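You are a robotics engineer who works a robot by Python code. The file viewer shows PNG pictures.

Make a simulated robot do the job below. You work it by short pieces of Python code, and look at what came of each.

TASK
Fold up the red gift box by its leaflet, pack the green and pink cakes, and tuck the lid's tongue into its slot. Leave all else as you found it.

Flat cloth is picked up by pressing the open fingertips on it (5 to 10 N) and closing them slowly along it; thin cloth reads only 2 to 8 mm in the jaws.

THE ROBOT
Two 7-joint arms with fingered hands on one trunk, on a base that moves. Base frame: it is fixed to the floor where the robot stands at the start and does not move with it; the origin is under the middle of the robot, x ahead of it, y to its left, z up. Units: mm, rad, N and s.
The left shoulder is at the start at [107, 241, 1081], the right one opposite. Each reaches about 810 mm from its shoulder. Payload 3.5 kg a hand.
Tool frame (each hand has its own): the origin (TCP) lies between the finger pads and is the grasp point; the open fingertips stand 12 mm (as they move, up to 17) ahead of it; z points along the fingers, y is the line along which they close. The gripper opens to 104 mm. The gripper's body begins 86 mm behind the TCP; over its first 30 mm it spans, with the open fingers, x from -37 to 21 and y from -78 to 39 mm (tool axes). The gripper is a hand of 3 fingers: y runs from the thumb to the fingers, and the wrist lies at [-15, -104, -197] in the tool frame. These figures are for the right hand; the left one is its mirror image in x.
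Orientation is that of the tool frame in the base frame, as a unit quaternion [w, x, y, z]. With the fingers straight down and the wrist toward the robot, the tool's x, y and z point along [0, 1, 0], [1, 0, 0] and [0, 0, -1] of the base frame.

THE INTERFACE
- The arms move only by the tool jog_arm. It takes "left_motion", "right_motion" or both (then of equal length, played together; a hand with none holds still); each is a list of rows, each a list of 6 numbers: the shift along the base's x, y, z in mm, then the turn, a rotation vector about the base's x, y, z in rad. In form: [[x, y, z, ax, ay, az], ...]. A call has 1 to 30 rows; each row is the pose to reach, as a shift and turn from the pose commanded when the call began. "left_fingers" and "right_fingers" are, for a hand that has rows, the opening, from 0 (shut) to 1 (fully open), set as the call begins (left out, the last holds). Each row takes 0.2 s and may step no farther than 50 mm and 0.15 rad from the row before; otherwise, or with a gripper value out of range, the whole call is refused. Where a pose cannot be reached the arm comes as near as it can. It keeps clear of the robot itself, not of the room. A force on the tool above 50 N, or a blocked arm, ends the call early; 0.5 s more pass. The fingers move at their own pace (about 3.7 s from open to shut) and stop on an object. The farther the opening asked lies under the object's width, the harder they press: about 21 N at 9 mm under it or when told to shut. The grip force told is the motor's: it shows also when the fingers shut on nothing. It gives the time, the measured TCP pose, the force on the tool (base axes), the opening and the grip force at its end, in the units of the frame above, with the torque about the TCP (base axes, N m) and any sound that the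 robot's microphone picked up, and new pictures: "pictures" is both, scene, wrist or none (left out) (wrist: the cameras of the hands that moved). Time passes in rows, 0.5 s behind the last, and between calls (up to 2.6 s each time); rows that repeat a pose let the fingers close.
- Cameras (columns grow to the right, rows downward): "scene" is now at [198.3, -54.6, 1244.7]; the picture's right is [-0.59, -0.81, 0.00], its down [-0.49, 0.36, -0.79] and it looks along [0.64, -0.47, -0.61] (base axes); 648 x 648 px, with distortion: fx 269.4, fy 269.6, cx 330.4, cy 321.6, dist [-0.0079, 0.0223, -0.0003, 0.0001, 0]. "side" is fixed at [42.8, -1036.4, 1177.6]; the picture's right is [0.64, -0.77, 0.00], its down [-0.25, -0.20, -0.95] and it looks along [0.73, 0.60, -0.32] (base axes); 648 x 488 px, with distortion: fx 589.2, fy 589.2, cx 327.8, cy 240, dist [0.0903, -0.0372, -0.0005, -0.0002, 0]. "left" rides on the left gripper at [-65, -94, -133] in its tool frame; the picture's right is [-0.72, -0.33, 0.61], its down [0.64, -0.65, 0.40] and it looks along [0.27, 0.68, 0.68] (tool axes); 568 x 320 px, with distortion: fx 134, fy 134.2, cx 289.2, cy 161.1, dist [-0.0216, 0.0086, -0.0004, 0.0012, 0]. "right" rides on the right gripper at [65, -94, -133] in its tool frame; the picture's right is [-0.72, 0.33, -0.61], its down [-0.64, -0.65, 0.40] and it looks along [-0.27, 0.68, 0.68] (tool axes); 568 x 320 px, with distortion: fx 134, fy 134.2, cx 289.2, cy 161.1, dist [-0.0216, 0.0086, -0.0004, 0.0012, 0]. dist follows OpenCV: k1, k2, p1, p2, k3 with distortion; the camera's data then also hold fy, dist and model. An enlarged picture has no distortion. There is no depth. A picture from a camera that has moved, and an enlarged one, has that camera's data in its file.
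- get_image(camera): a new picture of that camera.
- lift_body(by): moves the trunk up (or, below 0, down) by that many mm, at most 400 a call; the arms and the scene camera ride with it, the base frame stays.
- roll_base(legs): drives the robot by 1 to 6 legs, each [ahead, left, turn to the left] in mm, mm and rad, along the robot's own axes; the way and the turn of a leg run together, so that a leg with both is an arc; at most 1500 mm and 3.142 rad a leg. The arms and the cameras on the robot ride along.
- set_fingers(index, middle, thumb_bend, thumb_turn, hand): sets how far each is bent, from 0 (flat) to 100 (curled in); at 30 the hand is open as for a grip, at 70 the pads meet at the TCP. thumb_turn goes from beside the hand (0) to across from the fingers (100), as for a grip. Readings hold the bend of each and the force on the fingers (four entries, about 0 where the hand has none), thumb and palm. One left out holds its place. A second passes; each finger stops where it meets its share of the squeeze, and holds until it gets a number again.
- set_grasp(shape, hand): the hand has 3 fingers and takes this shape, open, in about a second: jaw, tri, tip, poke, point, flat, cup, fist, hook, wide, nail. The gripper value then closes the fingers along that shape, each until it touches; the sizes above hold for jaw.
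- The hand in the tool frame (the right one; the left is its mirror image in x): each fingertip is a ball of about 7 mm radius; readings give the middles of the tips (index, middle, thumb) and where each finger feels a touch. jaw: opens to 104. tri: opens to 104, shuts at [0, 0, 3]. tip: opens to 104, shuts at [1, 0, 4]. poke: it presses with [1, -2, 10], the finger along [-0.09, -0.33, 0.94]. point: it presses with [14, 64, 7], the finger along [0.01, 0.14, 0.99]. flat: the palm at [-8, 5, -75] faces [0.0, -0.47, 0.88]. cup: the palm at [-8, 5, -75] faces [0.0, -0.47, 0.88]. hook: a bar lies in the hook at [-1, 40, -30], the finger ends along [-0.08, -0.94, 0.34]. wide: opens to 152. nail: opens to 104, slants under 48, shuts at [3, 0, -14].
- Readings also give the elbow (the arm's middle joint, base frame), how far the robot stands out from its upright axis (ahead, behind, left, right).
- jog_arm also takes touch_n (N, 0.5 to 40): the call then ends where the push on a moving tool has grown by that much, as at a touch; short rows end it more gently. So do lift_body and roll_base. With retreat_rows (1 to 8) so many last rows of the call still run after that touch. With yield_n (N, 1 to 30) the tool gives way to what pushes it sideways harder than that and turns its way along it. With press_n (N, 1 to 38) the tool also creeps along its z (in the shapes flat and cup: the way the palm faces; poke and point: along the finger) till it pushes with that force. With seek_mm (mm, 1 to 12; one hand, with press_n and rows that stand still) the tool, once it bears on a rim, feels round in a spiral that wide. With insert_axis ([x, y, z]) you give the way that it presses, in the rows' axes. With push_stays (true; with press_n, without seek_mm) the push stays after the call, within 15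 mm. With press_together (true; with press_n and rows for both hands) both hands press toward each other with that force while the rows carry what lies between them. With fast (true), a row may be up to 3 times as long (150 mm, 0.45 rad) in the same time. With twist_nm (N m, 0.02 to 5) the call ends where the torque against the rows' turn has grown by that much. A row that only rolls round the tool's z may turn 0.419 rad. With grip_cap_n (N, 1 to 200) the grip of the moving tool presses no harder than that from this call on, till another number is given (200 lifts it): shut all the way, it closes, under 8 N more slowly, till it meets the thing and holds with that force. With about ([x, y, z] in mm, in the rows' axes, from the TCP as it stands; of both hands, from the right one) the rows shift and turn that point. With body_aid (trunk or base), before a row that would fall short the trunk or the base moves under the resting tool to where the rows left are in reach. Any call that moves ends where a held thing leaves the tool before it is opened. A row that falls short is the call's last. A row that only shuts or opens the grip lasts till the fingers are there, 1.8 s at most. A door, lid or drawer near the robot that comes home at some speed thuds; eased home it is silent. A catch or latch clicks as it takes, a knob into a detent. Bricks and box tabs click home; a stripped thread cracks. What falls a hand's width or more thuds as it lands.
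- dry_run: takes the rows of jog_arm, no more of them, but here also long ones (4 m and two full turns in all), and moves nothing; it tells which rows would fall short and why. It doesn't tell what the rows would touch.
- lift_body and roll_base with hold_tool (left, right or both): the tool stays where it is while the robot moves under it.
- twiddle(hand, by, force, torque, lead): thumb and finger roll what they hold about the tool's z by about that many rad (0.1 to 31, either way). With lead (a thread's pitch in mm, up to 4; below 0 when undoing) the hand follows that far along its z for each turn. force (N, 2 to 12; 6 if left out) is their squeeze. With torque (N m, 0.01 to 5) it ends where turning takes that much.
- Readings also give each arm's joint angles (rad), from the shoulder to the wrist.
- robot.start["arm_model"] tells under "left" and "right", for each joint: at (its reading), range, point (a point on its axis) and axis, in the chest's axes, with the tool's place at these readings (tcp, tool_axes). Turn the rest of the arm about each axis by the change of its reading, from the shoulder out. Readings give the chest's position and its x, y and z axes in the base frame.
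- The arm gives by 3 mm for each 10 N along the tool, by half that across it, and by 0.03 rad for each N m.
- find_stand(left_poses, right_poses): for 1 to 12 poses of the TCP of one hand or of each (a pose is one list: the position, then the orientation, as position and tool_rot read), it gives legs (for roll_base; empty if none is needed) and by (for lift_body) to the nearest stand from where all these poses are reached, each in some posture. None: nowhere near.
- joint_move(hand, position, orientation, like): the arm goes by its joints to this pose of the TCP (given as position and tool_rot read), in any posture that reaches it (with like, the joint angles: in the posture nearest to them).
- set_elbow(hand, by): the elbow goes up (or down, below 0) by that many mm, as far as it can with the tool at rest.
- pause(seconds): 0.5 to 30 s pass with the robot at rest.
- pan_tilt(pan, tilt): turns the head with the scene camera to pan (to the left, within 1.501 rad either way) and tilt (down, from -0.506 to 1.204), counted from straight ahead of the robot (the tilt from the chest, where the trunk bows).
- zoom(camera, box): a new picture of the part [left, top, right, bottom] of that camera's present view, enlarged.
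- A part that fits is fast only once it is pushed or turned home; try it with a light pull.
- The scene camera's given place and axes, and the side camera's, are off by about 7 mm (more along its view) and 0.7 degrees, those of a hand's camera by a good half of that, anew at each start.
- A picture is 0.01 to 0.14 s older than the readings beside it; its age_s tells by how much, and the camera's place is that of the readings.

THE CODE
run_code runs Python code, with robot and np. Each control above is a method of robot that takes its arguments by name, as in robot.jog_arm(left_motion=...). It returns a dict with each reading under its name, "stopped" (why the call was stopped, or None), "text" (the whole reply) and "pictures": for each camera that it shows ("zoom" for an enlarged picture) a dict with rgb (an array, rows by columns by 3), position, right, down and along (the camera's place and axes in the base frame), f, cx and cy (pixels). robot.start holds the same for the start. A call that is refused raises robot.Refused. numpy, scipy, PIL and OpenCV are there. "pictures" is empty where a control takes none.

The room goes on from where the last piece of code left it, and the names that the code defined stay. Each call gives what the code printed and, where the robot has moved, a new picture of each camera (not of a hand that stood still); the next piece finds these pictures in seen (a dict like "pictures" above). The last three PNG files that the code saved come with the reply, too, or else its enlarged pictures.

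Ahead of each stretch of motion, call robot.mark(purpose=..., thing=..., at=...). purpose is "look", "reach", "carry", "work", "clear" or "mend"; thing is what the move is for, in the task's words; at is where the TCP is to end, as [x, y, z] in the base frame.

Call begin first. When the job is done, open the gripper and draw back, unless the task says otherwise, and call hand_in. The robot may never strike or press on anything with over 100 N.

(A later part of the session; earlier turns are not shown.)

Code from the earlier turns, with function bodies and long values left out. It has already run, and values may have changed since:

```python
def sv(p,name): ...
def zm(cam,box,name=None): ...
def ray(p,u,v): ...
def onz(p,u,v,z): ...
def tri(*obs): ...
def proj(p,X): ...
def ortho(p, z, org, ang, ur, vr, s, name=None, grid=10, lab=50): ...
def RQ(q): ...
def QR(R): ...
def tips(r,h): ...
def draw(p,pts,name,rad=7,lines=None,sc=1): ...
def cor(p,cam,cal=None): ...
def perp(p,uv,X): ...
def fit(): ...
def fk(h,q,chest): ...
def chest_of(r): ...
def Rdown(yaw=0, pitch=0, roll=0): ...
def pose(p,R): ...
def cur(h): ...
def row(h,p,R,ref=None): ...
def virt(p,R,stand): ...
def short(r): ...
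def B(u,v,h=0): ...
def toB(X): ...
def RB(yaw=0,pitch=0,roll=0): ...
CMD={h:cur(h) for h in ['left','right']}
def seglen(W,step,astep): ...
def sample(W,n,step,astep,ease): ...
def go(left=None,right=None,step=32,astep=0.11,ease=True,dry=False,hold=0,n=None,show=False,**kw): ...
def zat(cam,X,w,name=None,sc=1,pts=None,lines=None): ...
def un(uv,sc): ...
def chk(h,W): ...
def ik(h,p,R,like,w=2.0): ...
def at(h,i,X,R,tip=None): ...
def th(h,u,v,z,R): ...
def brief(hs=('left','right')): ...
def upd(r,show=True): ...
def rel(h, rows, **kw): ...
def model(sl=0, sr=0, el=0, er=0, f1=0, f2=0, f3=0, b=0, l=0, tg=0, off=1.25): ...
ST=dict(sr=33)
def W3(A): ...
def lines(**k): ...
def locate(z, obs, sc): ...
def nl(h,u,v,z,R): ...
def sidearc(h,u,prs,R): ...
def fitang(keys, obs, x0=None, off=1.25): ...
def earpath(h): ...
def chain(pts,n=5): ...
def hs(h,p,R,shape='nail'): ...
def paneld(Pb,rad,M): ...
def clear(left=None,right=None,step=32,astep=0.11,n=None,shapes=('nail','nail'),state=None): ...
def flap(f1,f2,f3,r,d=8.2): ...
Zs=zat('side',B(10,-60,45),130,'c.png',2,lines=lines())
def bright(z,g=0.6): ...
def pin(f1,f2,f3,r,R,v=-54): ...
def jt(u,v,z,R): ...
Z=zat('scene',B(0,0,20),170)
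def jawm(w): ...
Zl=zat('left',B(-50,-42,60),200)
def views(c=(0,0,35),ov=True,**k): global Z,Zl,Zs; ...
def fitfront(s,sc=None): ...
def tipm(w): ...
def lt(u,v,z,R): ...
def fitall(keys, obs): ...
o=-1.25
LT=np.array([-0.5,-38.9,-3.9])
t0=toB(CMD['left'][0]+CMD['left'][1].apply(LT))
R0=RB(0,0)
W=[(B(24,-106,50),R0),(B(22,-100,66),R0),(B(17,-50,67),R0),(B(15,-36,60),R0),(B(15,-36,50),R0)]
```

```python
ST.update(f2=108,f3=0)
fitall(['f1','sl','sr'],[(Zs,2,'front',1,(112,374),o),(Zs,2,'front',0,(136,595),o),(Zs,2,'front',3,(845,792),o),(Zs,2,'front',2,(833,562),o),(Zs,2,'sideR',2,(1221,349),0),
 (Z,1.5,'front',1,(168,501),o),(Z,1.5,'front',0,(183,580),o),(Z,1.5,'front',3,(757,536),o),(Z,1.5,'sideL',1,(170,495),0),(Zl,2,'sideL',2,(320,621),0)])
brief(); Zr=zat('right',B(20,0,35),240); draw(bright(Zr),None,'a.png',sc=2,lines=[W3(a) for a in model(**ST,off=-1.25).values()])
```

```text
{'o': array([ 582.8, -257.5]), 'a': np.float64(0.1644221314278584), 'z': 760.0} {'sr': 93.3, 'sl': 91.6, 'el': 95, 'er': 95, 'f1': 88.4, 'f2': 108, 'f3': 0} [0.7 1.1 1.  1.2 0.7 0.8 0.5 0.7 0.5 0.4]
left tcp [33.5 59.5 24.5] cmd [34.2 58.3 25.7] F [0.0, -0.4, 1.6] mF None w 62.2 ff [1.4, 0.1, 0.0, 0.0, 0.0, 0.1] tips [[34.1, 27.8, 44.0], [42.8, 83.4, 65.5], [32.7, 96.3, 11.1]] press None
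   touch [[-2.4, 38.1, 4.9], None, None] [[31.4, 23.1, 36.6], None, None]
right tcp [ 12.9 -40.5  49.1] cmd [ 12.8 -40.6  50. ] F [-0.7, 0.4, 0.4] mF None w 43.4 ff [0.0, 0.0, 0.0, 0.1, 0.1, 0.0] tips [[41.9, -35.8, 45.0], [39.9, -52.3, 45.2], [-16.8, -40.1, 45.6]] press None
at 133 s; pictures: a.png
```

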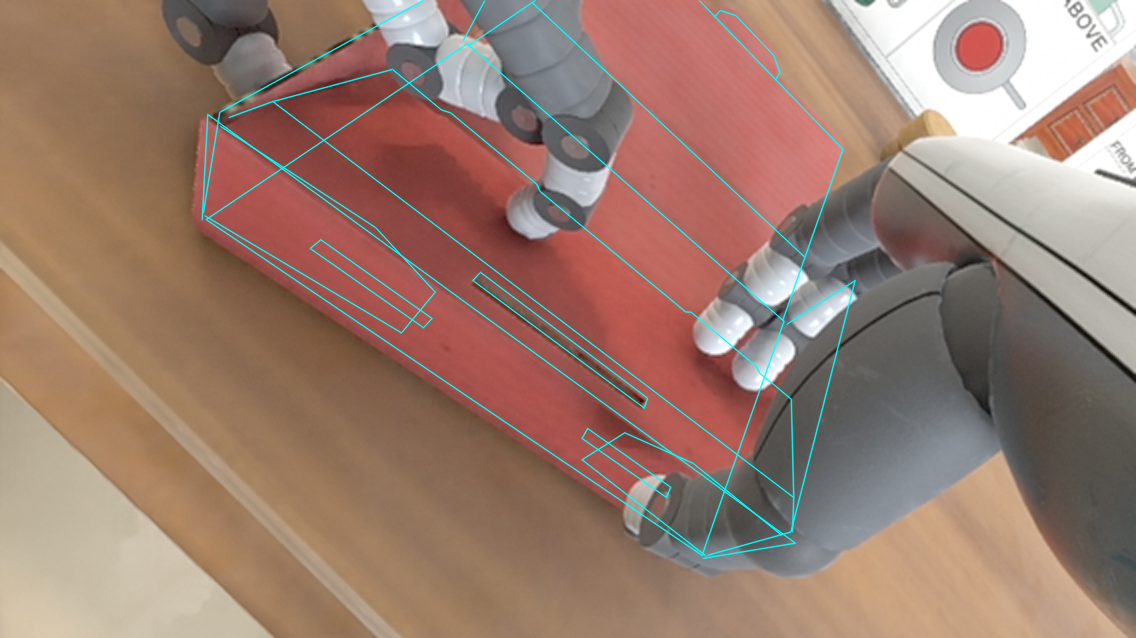

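```python
R0=RB(0,0); CMD['right']=cur('right')
robot.mark(purpose='work',thing="red gift box: press the inner flap's tabs into the slots",at=list(B(5,-40,24)))
r=go(right=[(B(13,-40,43),R0),(B(11.5,-40,33),R0)],step=4,touch_n=8); assert not r['stopped']
r=go(right=[(B(9,-40,27),R0),(B(6,-40,24),R0)],n=6,ease=False,hold=7,right_fingers=0.0,grip_cap_n=16,show=True); brief()
views(ov=False)
```

```text
t 134.4 stopped: None ["right joints allow a turn about the tool's z of: [1.571, -4.189]"]
left tcp [33.4 59.6 24.2] cmd [34.2 58.3 25.7] F [-0.4, 0.3, 1.0] mF None w 62.6 ff [0.1, 0.0, 0.0, 0.1, 0.1, 0.0] tips [[34.1, 26.3, 43.1], [42.7, 83.3, 65.2], [32.6, 96.3, 10.9]] press None
right tcp [ 10.7 -39.6  34.9] cmd [ 11.5 -40.   33. ] F [0.5, 0.2, 2.8] mF None w 44.7 ff [0.0, 2.6, 0.1, 0.1, 0.0, 0.0] tips [[39.5, -34.0, 31.1], [40.3, -50.5, 30.9], [-19.0, -39.9, 31.2]] press None
   touch [None, [-14.0, 27.5, 11.5], None] [None, [38.2, -53.6, 23.5], None]
t: 137.4
left_position: [606.1, -193.3, 784.2]
left_tool_rot: [0.221, 0.971, 0.084, 0.02]
left_force: [0.1, 0.2, 0.5]
left_mean force: [0.08, 0.05, 0.18]
left_wrist_torque: [0.03, -0.03, 0.0]
left_grip_width: 62.6
left_grasp_force: 0.0
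left_shape: nail
left_bend: [49.0, 93.0, 39.0, 100.0]
left_finger forces: [0.0, 0.0, 0.0, 0.1, 0.0, 0.0]
left_fingertips: [[0.5, 38.2, -2.6], [9.6, -3.6, -47.2], [-0.5, -38.9, -3.9]]
left_joint angles: [0.827, 0.579, -0.71, 1.731, 1.618, -1.031, -0.918]
left_elbow: [356.7, 131.8, 872.1]
right_position: [593.8, -296.9, 785.8]
right_tool_rot: [-0.002, 0.647, 0.763, 0.004]
right_force: [0.0, 0.8, 0.0]
right_mean force: [-0.06, -0.08, 0.79]
right_wrist_torque: [0.05, -0.04, -0.02]
right_grip_width: 25.0
right_grasp_force: 16.4
right_shape: jaw
right_bend: [63.0, 61.0, 64.0, 100.0]
right_finger forces: [5.9, 1.0, 0.1, 0.0, 7.3, 0.1]
right_fingertips: [[6.3, 17.2, 2.2], [-10.3, 19.8, 2.0], [0.6, -11.5, 0.5]]
right_touch: [[6.1, 13.7, 3.4], [-10.1, 13.5, 3.9], [-0.3, -6.1, 0.1]]
right_joint angles: [1.593, 0.489, -1.705, 2.15, 0.623, -1.511, 1.651]
right_elbow: [515.8, -606.6, 1014.6]
right joints allow a turn about the tool's z of: [1.571, -1.222]
trunk travel left (down, up): [-180.0, 574.0]
robot x, y, heading: [111.6, -278.3, 0.072]
stands out: [549.0, 240.0, 467.0, 417.0]
chest position: [202.0, -272.6, 1085.6]
chest axes: [[0.9673, 0.0715, -0.2434], [-0.0737, 0.9973, 0.0], [0.2428, 0.0179, 0.9699]]
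head pan, tilt: [-0.002, 1.0]
left tcp [33.5 59.5 24.2] cmd [34.2 58.3 25.7] F [0.1, 0.2, 0.5] mF [0.08, 0.05, 0.18] w 62.6 ff [0.0, 0.0, 0.0, 0.1, 0.0, 0.0] tips [[34.2, 26.2, 43.1], [42.8, 83.3, 65.2], [32.7, 96.3, 10.9]] press None
right tcp [  4.4 -40.6  25.8] cmd [  6. -40.  24.] F [0.0, 0.8, 0.0] mF [-0.06, -0.08, 0.79] w 25.0 ff [5.9, 1.0, 0.1, 0.0, 7.3, 0.1] tips [[21.6, -34.3, 23.7], [24.2, -50.9, 23.8], [-7.1, -40.0, 25.3]] press None
   touch [[6.1, 13.7, 3.4], [-10.1, 13.5, 3.9], [-0.3, -6.1, 0.1]] [[18.1, -34.5, 22.5], [17.9, -50.7, 21.9], [-1.7, -40.9, 25.7]]
at 138 s; pictures: scene, right, side, a.png, b.png, c.png
```

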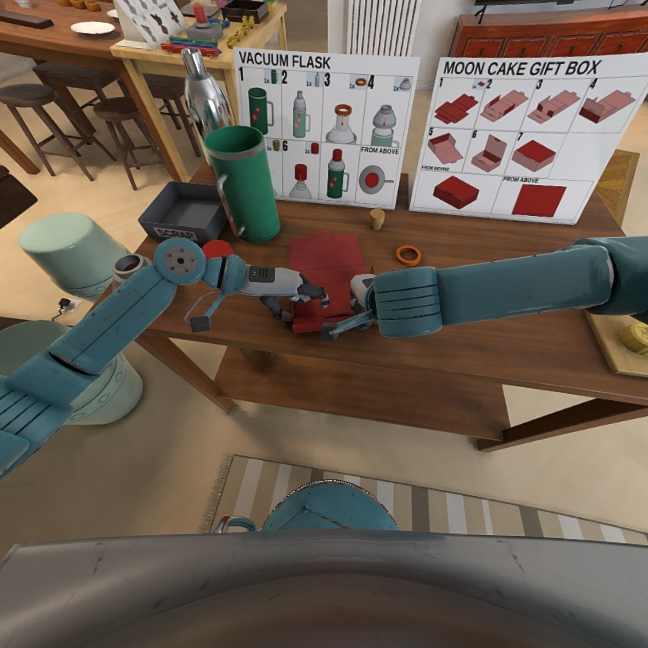

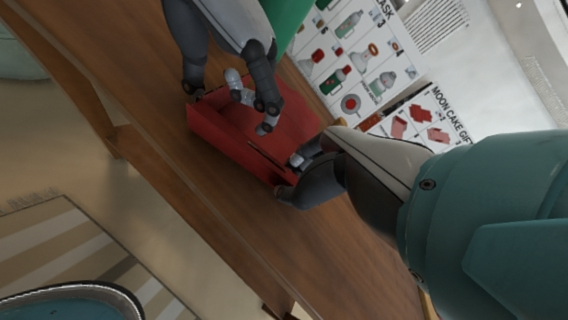

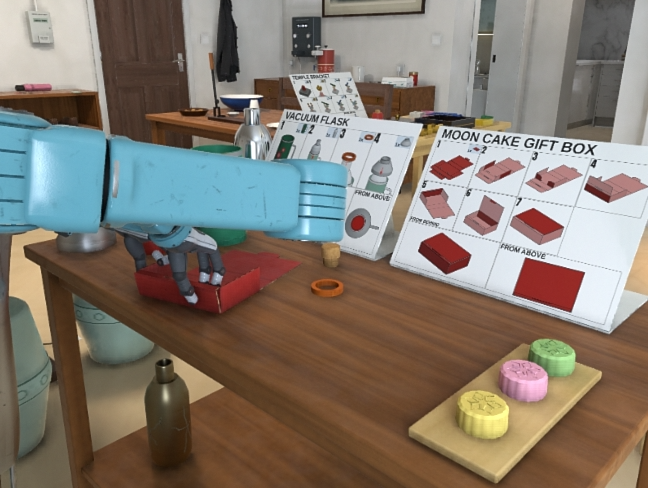

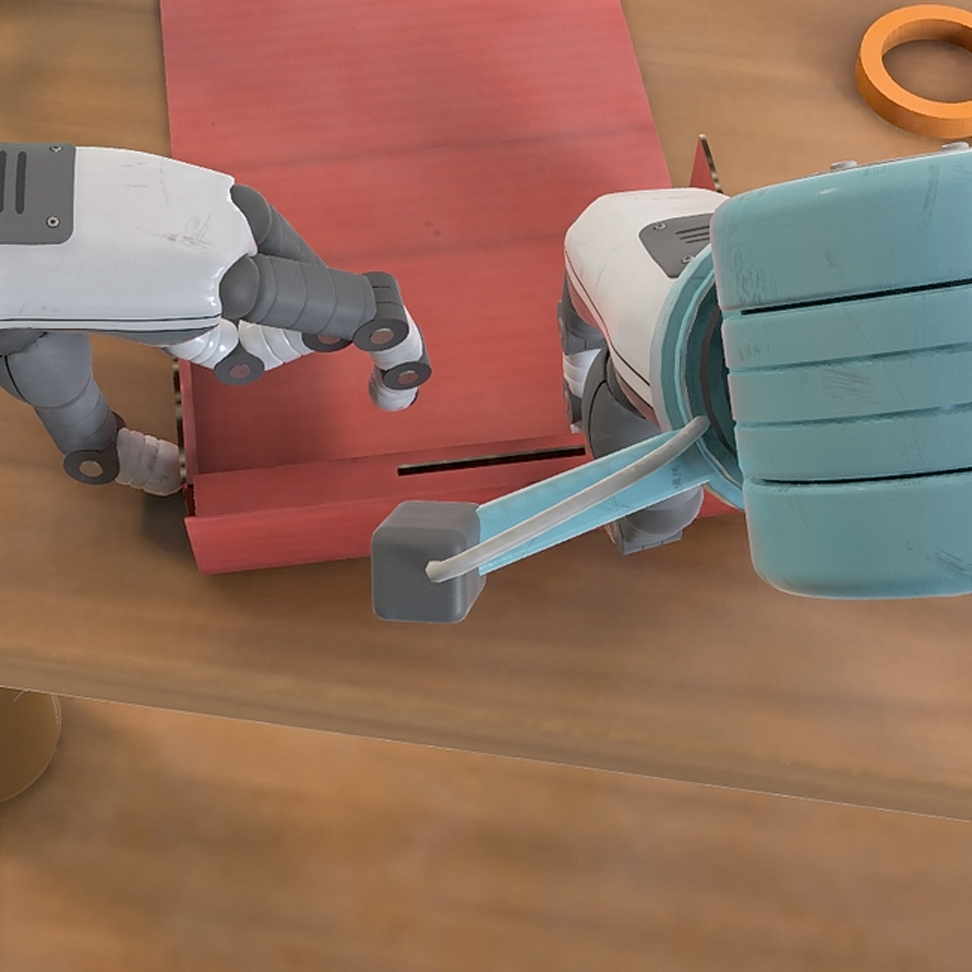

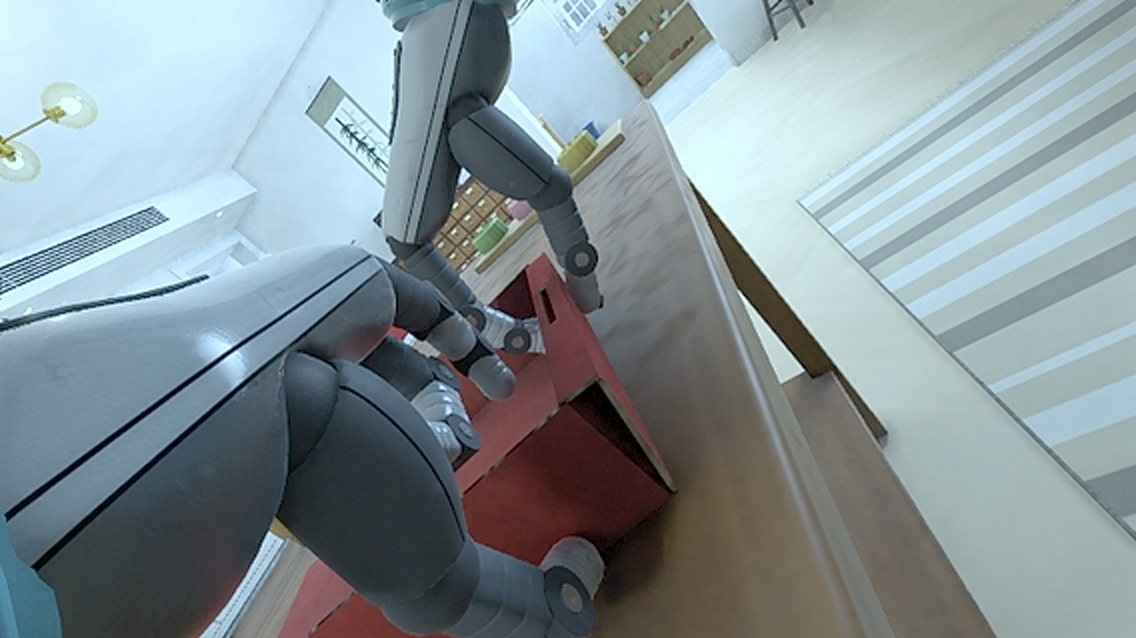

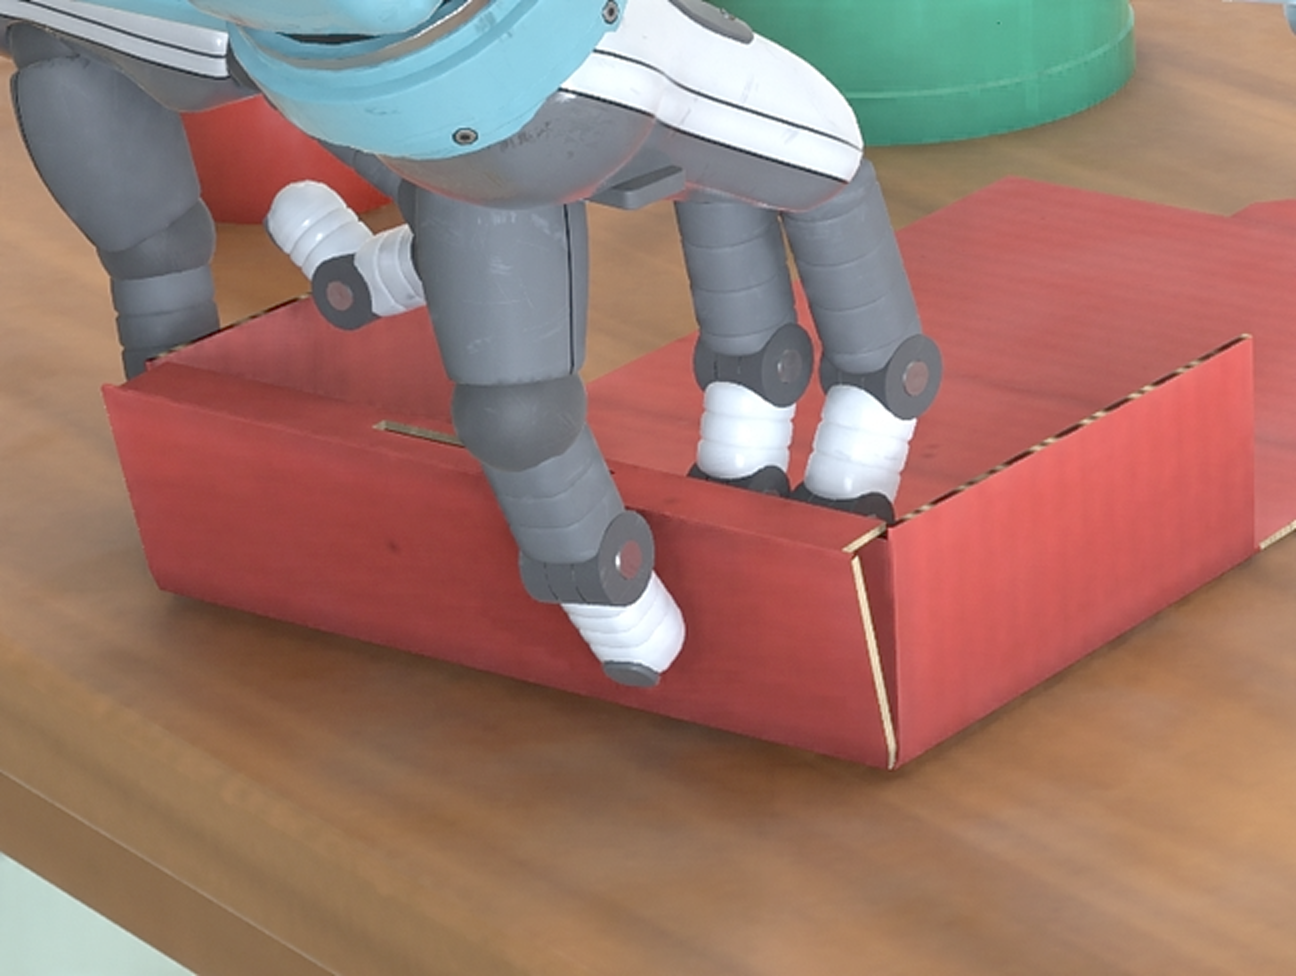

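```python
Za=zat('side',B(5,-87,25),108); draw(bright(Za,.6),None,'a.png',sc=2)
Zb=zat('left',B(5,87,25),110); draw(bright(Zb,.5),None,'b.png',sc=2)
Zr=zat('right',B(10,20,30),200); draw(bright(Zr,.55),None,'c.png',sc=2)
for nm,ob in {'c2L':[(Zs,un((103,385),2)),(Z,un((184,518),1.5)),(Zl,un((602,380),2))],'c1L':[(Zs,un((158,588),2)),(Z,un((203,574),1.5)),(Zl,un((677,490),2))],'sideRrear':[(Zs,un((1247,336),2)),(Z,un((702,135),1.5))],'sideLfront':[(Zs,un((148,360),2)),(Z,un((186,483),1.5)),(Zl,un((565,404),2))]}.items():
    X,e=tri(*[(z,*uv) for z,uv in ob]); print(nm,toB(X),e)
```

```text
c2L [-8.6 86.5 47.3] [0.6, 0.9, 1.3]
c1L [-0.7 86.   3.4] [0.4, 0.8, 0.8]
sideRrear [123.  -81.2  46.9] [0.1, 0.1]
sideLfront [ 2.6 86.  48.6] [0.8, 0.8, 0.9]
at 138 s; pictures: a.png, b.png, c.png
```

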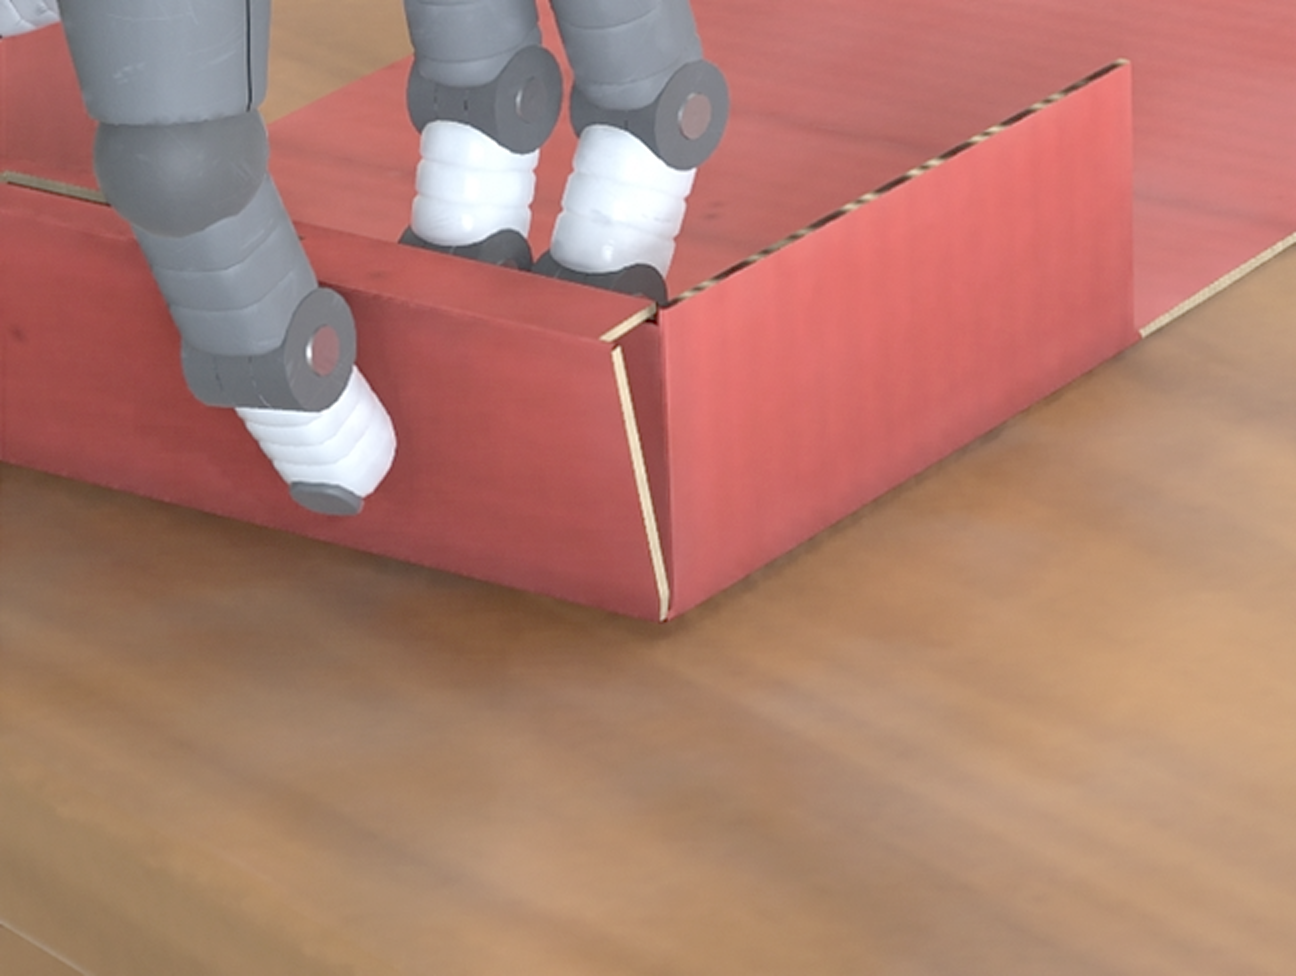

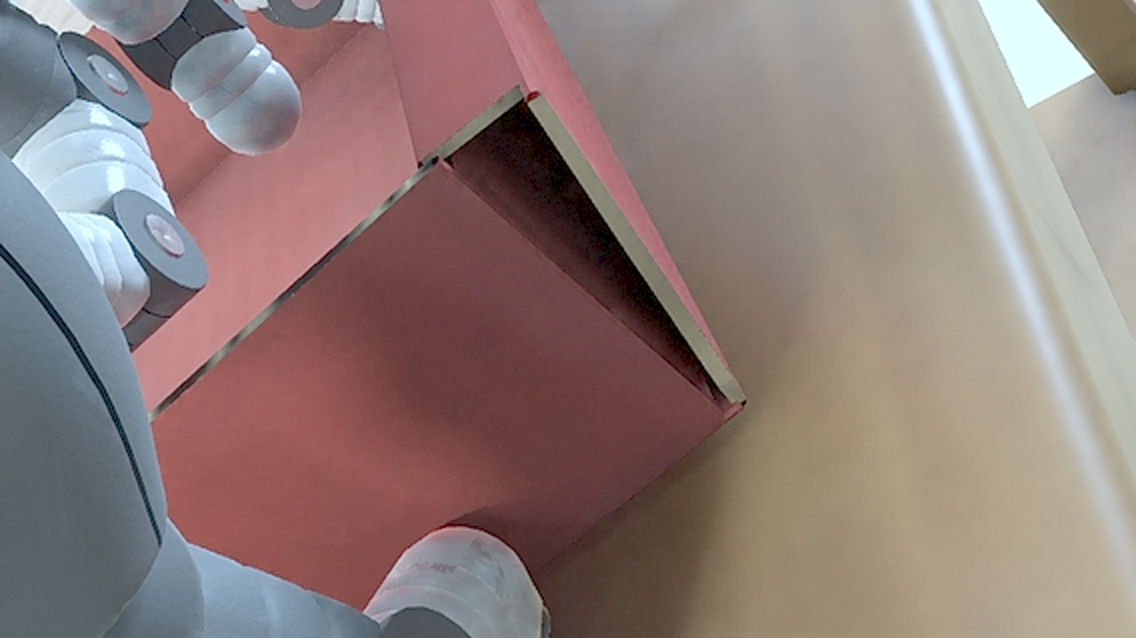

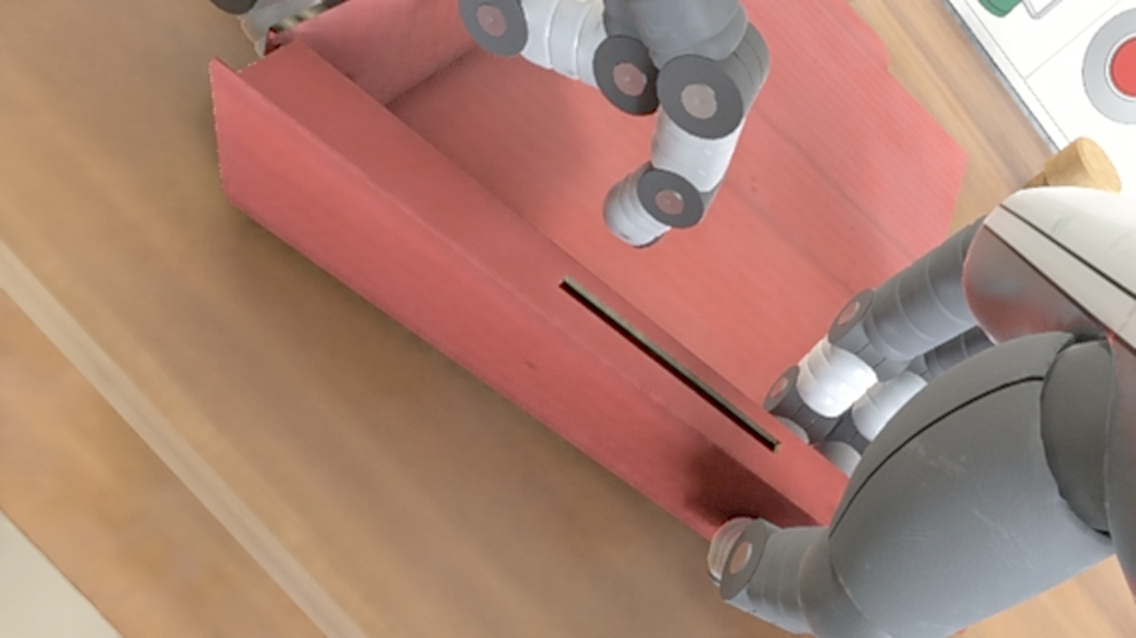

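```python
r=rel('right',[[0,0,-0.7],[0,0,-1.4]]+[[0,0,-2]]*4,right_fingers=0.0,grip_cap_n=200); print(r['text'])
views(ov=False)
```

```text
t 139.2 stopped None []
left tcp [33.4 59.6 24.2] cmd [34.2 58.3 25.7] F [0.1, -0.4, -0.5] mF [-0.03, 0.31, -0.34] w 62.6 ff [0.1, 0.1, 0.0, 0.0, 0.1, 0.0] tips [[34.1, 26.3, 43.1], [42.7, 83.3, 65.2], [32.6, 96.3, 10.9]] press None
right tcp [  4.5 -40.   23.6] cmd [  6. -40.  22.] F [1.5, -0.2, 2.0] mF [-0.11, -0.17, 2.06] w 17.3 ff [11.5, 4.3, 0.1, 0.0, 15.2, 0.1] tips [[17.8, -34.5, 21.1], [20.2, -51.0, 22.0], [-4.1, -40.5, 22.4]] press None
   touch [[4.4, 9.8, 2.4], [-10.8, 11.7, 2.9], [-0.1, -4.4, 1.2]] [[14.3, -35.5, 21.3], [16.2, -50.7, 20.7], [0.1, -40.1, 22.4]]
t: 139.2
left_position: [606.0, -193.3, 784.2]
left_tool_rot: [0.221, 0.971, 0.084, 0.02]
left_force: [0.1, -0.4, -0.5]
left_mean force: [-0.03, 0.31, -0.34]
left_wrist_torque: [0.03, 0.04, 0.01]
left_grip_width: 62.6
left_grasp_force: 0.1
left_shape: nail
left_bend: [49.0, 93.0, 39.0, 100.0]
left_finger forces: [0.1, 0.1, 0.0, 0.0, 0.1, 0.0]
left_fingertips: [[0.5, 38.2, -2.6], [9.6, -3.6, -47.2], [-0.5, -38.9, -3.9]]
left_joint angles: [0.827, 0.579, -0.71, 1.731, 1.618, -1.031, -0.918]
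left_elbow: [353.7, 130.7, 873.7]
right_position: [593.8, -296.2, 783.6]
right_tool_rot: [-0.002, 0.646, 0.763, 0.004]
right_force: [1.5, -0.2, 2.0]
right_mean force: [-0.11, -0.17, 2.06]
right_wrist_torque: [0.04, -0.04, -0.01]
right_grip_width: 17.3
right_grasp_force: 21.4
right_shape: jaw
right_bend: [66.0, 64.0, 66.0, 100.0]
right_finger forces: [11.5, 4.3, 0.1, 0.0, 15.2, 0.1]
right_fingertips: [[5.4, 13.3, 2.6], [-11.1, 15.7, 1.6], [-0.5, -8.6, 1.2]]
right_touch: [[4.4, 9.8, 2.4], [-10.8, 11.7, 2.9], [-0.1, -4.4, 1.2]]
right_joint angles: [1.588, 0.489, -1.709, 2.147, 0.616, -1.508, 1.651]
right_elbow: [519.9, -606.4, 1012.6]
right joints allow a turn about the tool's z of: [1.571, -1.222]
trunk travel left (down, up): [-180.0, 574.0]
robot x, y, heading: [111.6, -278.3, 0.072]
stands out: [549.0, 240.0, 467.0, 417.0]
chest position: [201.9, -272.6, 1085.6]
chest axes: [[0.9673, 0.0715, -0.2433], [-0.0737, 0.9973, 0.0], [0.2427, 0.018, 0.9699]]
head pan, tilt: [-0.002, 1.0]
at 139 s; pictures: scene, right, side, a.png, b.png, c.png
```

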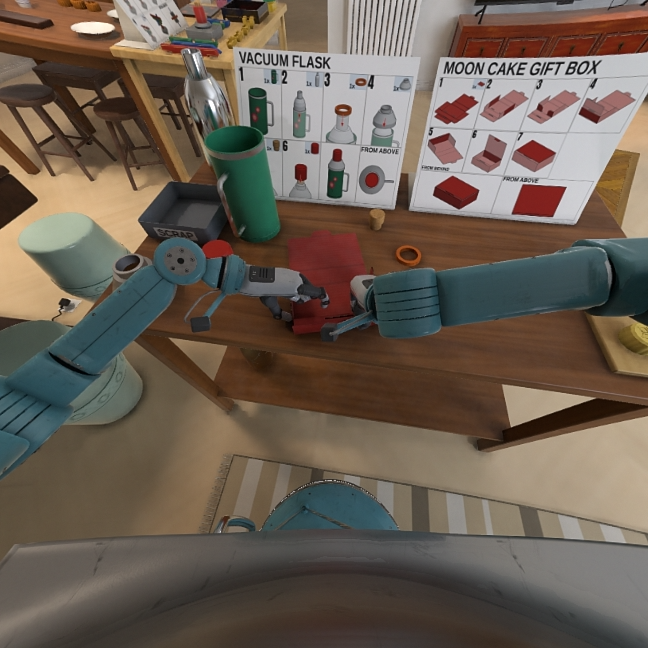

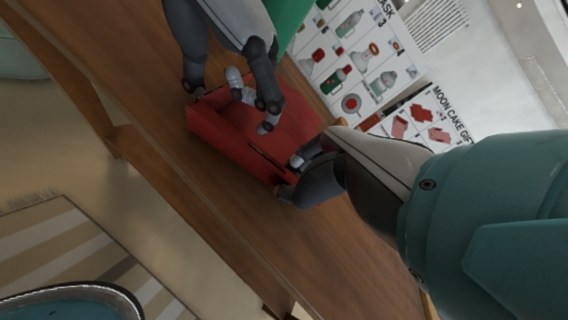

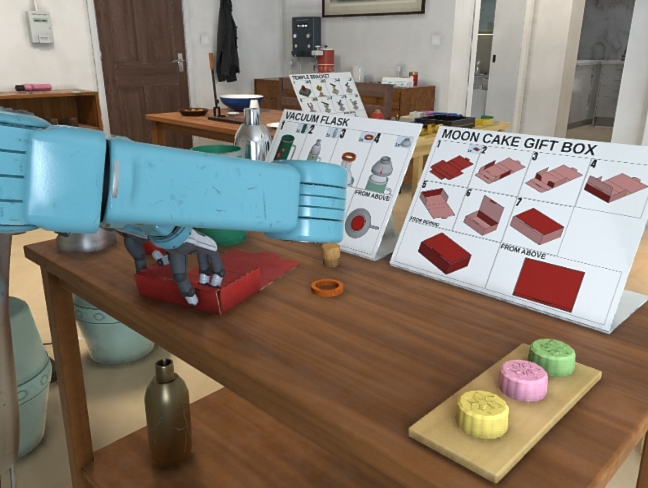

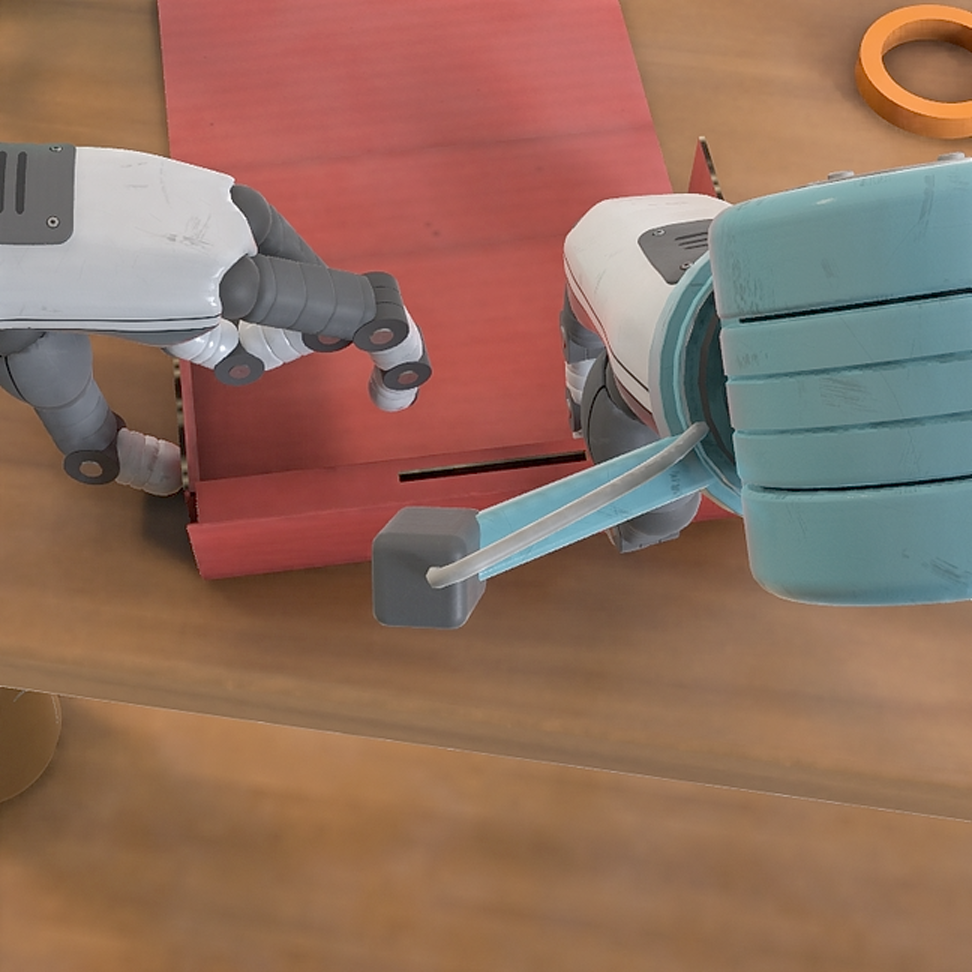

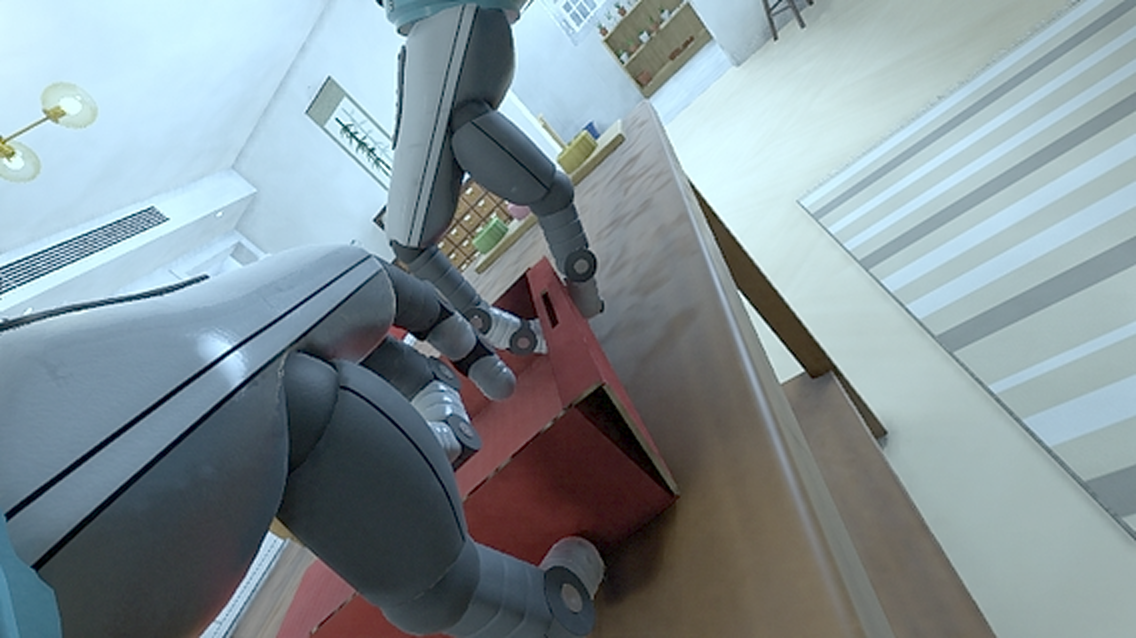

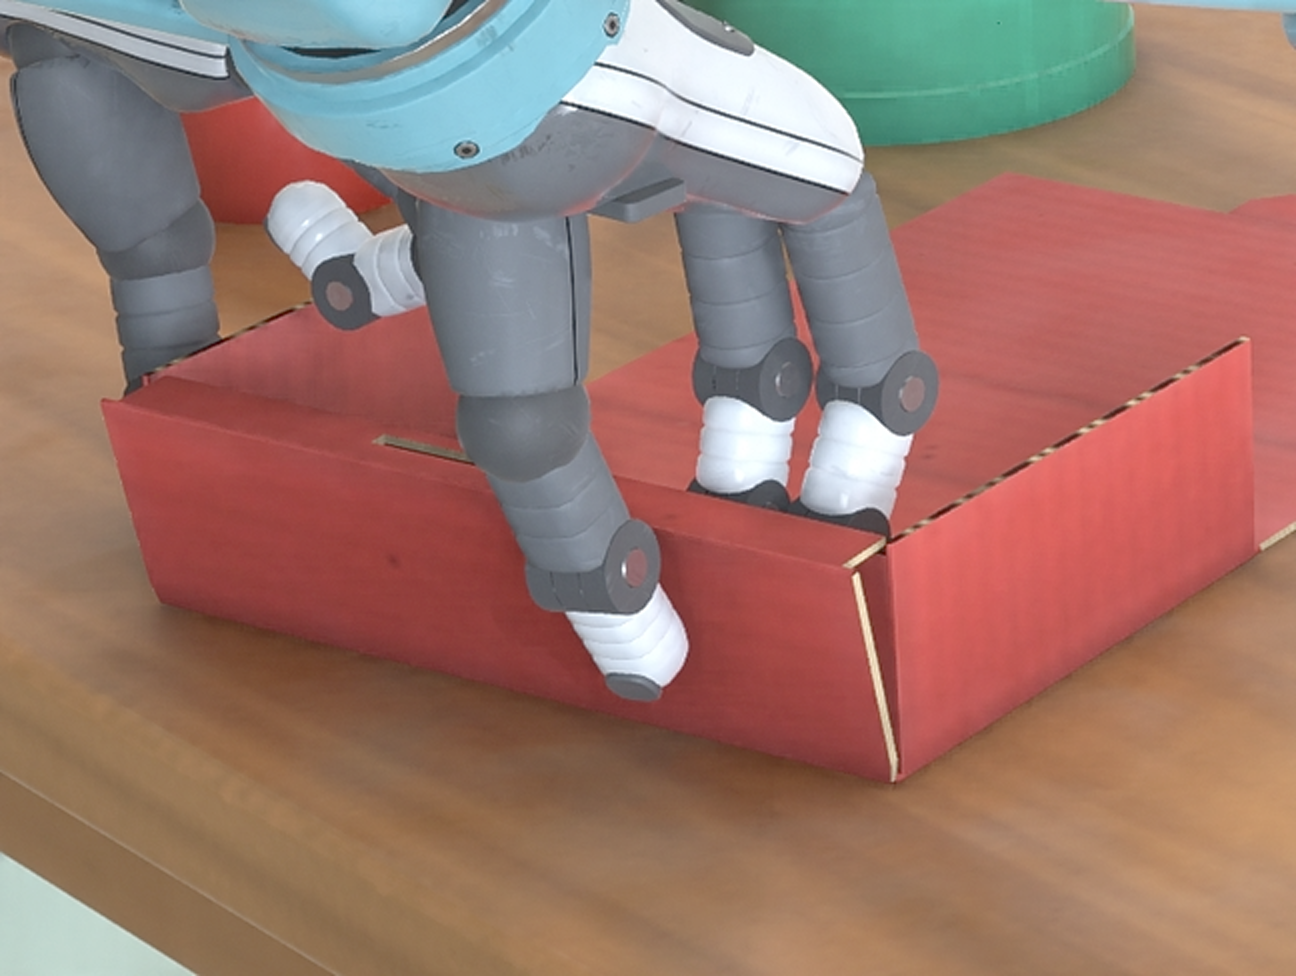

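```python
views(ov=False)
brief()
```

```text
left tcp [33.4 59.6 24.2] cmd [34.2 58.3 25.7] F [0.1, -0.4, -0.5] mF [-0.03, 0.31, -0.34] w 62.6 ff [0.1, 0.1, 0.0, 0.0, 0.1, 0.0] tips [[34.1, 26.3, 43.1], [42.7, 83.3, 65.2], [32.6, 96.3, 10.9]] press None
right tcp [  4.5 -40.   23.6] cmd [  6. -40.  22.] F [1.5, -0.2, 2.0] mF [-0.11, -0.17, 2.06] w 17.3 ff [11.5, 4.3, 0.1, 0.0, 15.2, 0.1] tips [[17.8, -34.5, 21.1], [20.2, -51.0, 22.0], [-4.1, -40.5, 22.4]] press None
   touch [[4.4, 9.8, 2.4], [-10.8, 11.7, 2.9], [-0.1, -4.4, 1.2]] [[14.3, -35.5, 21.3], [16.2, -50.7, 20.7], [0.1, -40.1, 22.4]]
at 139 s; pictures: a.png, b.png, c.png
```

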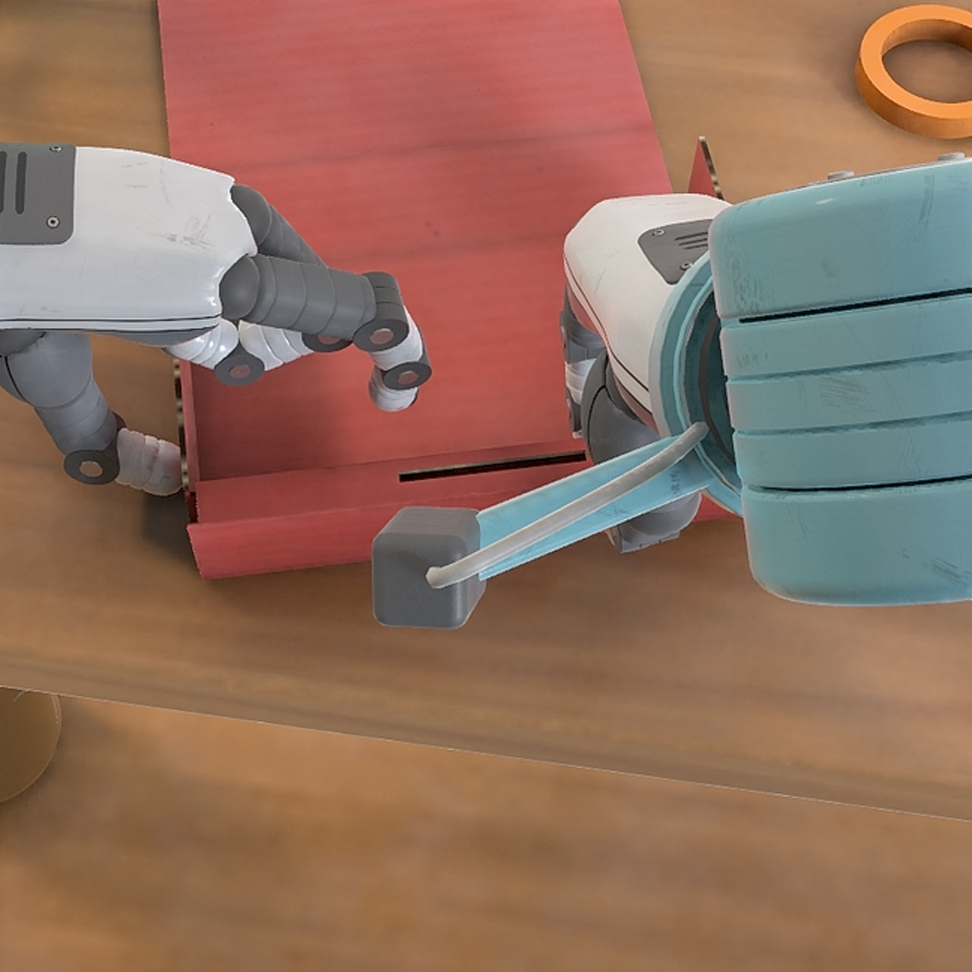

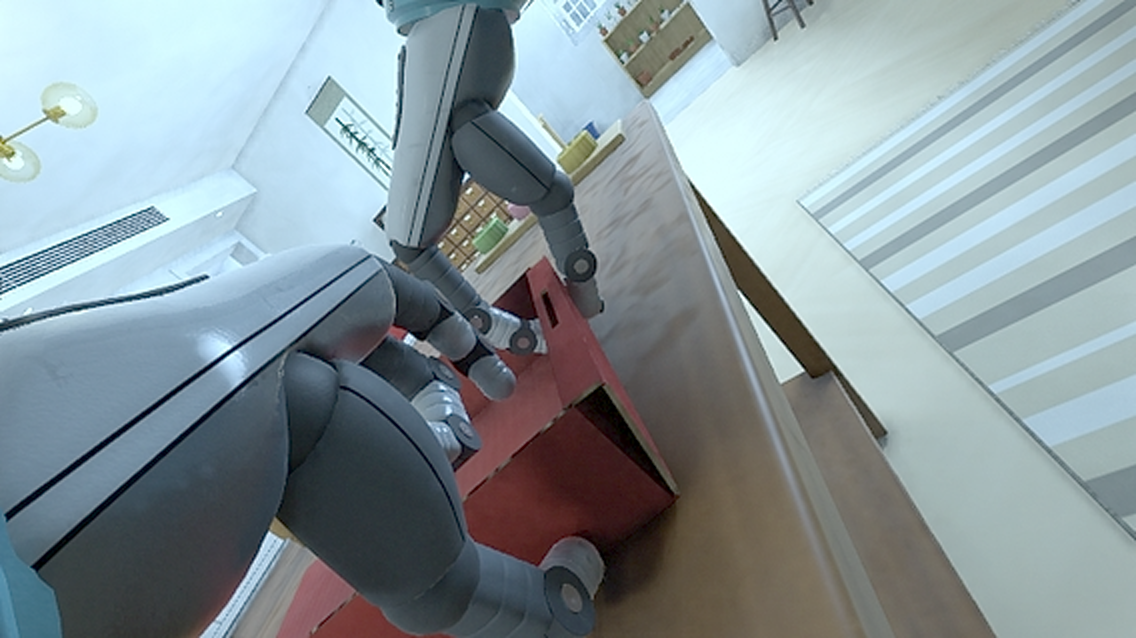

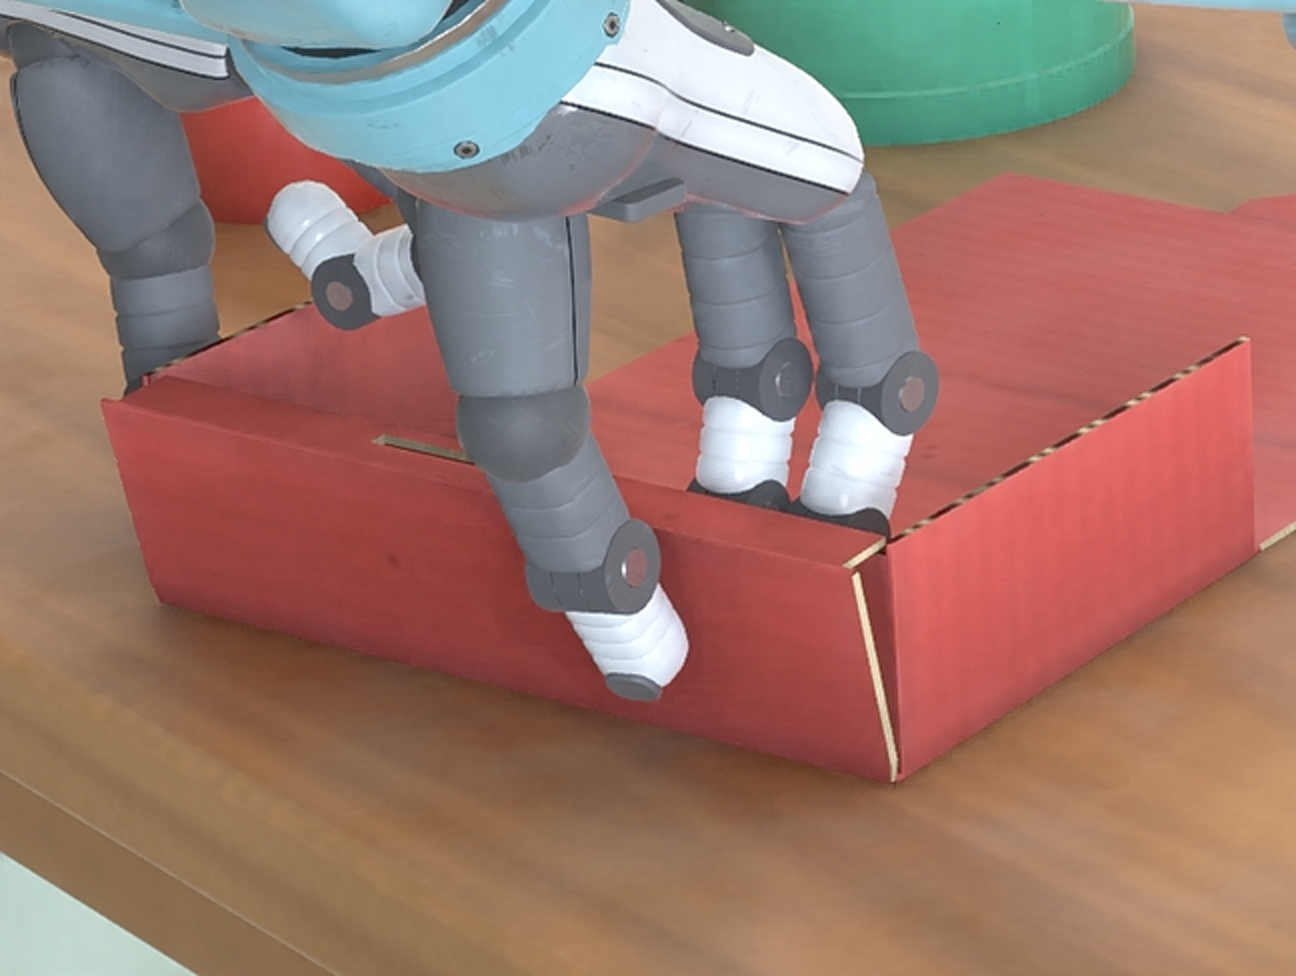

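```python
o=-1.25
ST.update(f1=77,f2=95,f3=85)
fitall(['f1','sr','sl','f2'],[(Zs,2,'sideR',2,(1249,339),o),(Zs,2,'sideR',3,(1255,551),o),(Zs,2,'sideR',0,(902,779),o),(Zs,2,'sideR',1,(892,543),o),
 (Zs,2,'front',2,(851,571),o),(Zs,2,'front',3,(891,782),o),(Zs,2,'front',1,(102,400),o),(Zs,2,'front',0,(160,602),o),(Zs,2,'lid',1,(1005,173),1.25),
 (Z,1.5,'front',1,(187,526),o),(Z,1.5,'front',0,(201,577),o),(Z,1.5,'sideR',2,(702,137),0),(Zl,2,'front',1,(606,383),o),(Zl,2,'front',0,(679,494),o),(Zl,2,'sideL',1,(570,406),0)])
views(ov=True)
Zr=zat('right',B(0,-20,20),300); draw(bright(Zr),None,'a.png',sc=2)
brief()
```

```text
{'o': array([ 588.3, -256.4]), 'a': np.float64(0.21380556388496239), 'z': 760.0} {'sr': 90.5, 'sl': 92.3, 'el': 95, 'er': 95, 'f1': 78.2, 'f2': 95.0, 'f3': 85} [0.8 1.3 1.1 0.9 0.7 1.  0.9 0.6 0.8 1.1 1.  0.9 1.  0.8 0.8]
left tcp [30.7 57.9 24.2] cmd [31.4 56.6 25.7] F [0.1, -0.4, -0.5] mF [-0.03, 0.31, -0.34] w 62.6 ff [0.1, 0.1, 0.0, 0.0, 0.1, 0.0] tips [[29.8, 24.6, 43.1], [41.2, 81.2, 65.2], [31.7, 94.6, 10.9]] press None
right tcp [ -3.1 -40.1  23.6] cmd [ -1.6 -40.2  22. ] F [1.5, -0.2, 2.0] mF [-0.11, -0.17, 2.06] w 17.3 ff [11.5, 4.3, 0.1, 0.0, 15.2, 0.1] tips [[10.5, -35.3, 21.1], [12.1, -51.9, 22.0], [-11.7, -40.2, 22.4]] press None
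   touch [[4.4, 9.8, 2.4], [-10.8, 11.7, 2.9], [-0.1, -4.4, 1.2]] [[6.9, -36.1, 21.3], [8.1, -51.4, 20.7], [-7.5, -40.0, 22.4]]
at 139 s; pictures: b.png, c.png, a.png
```

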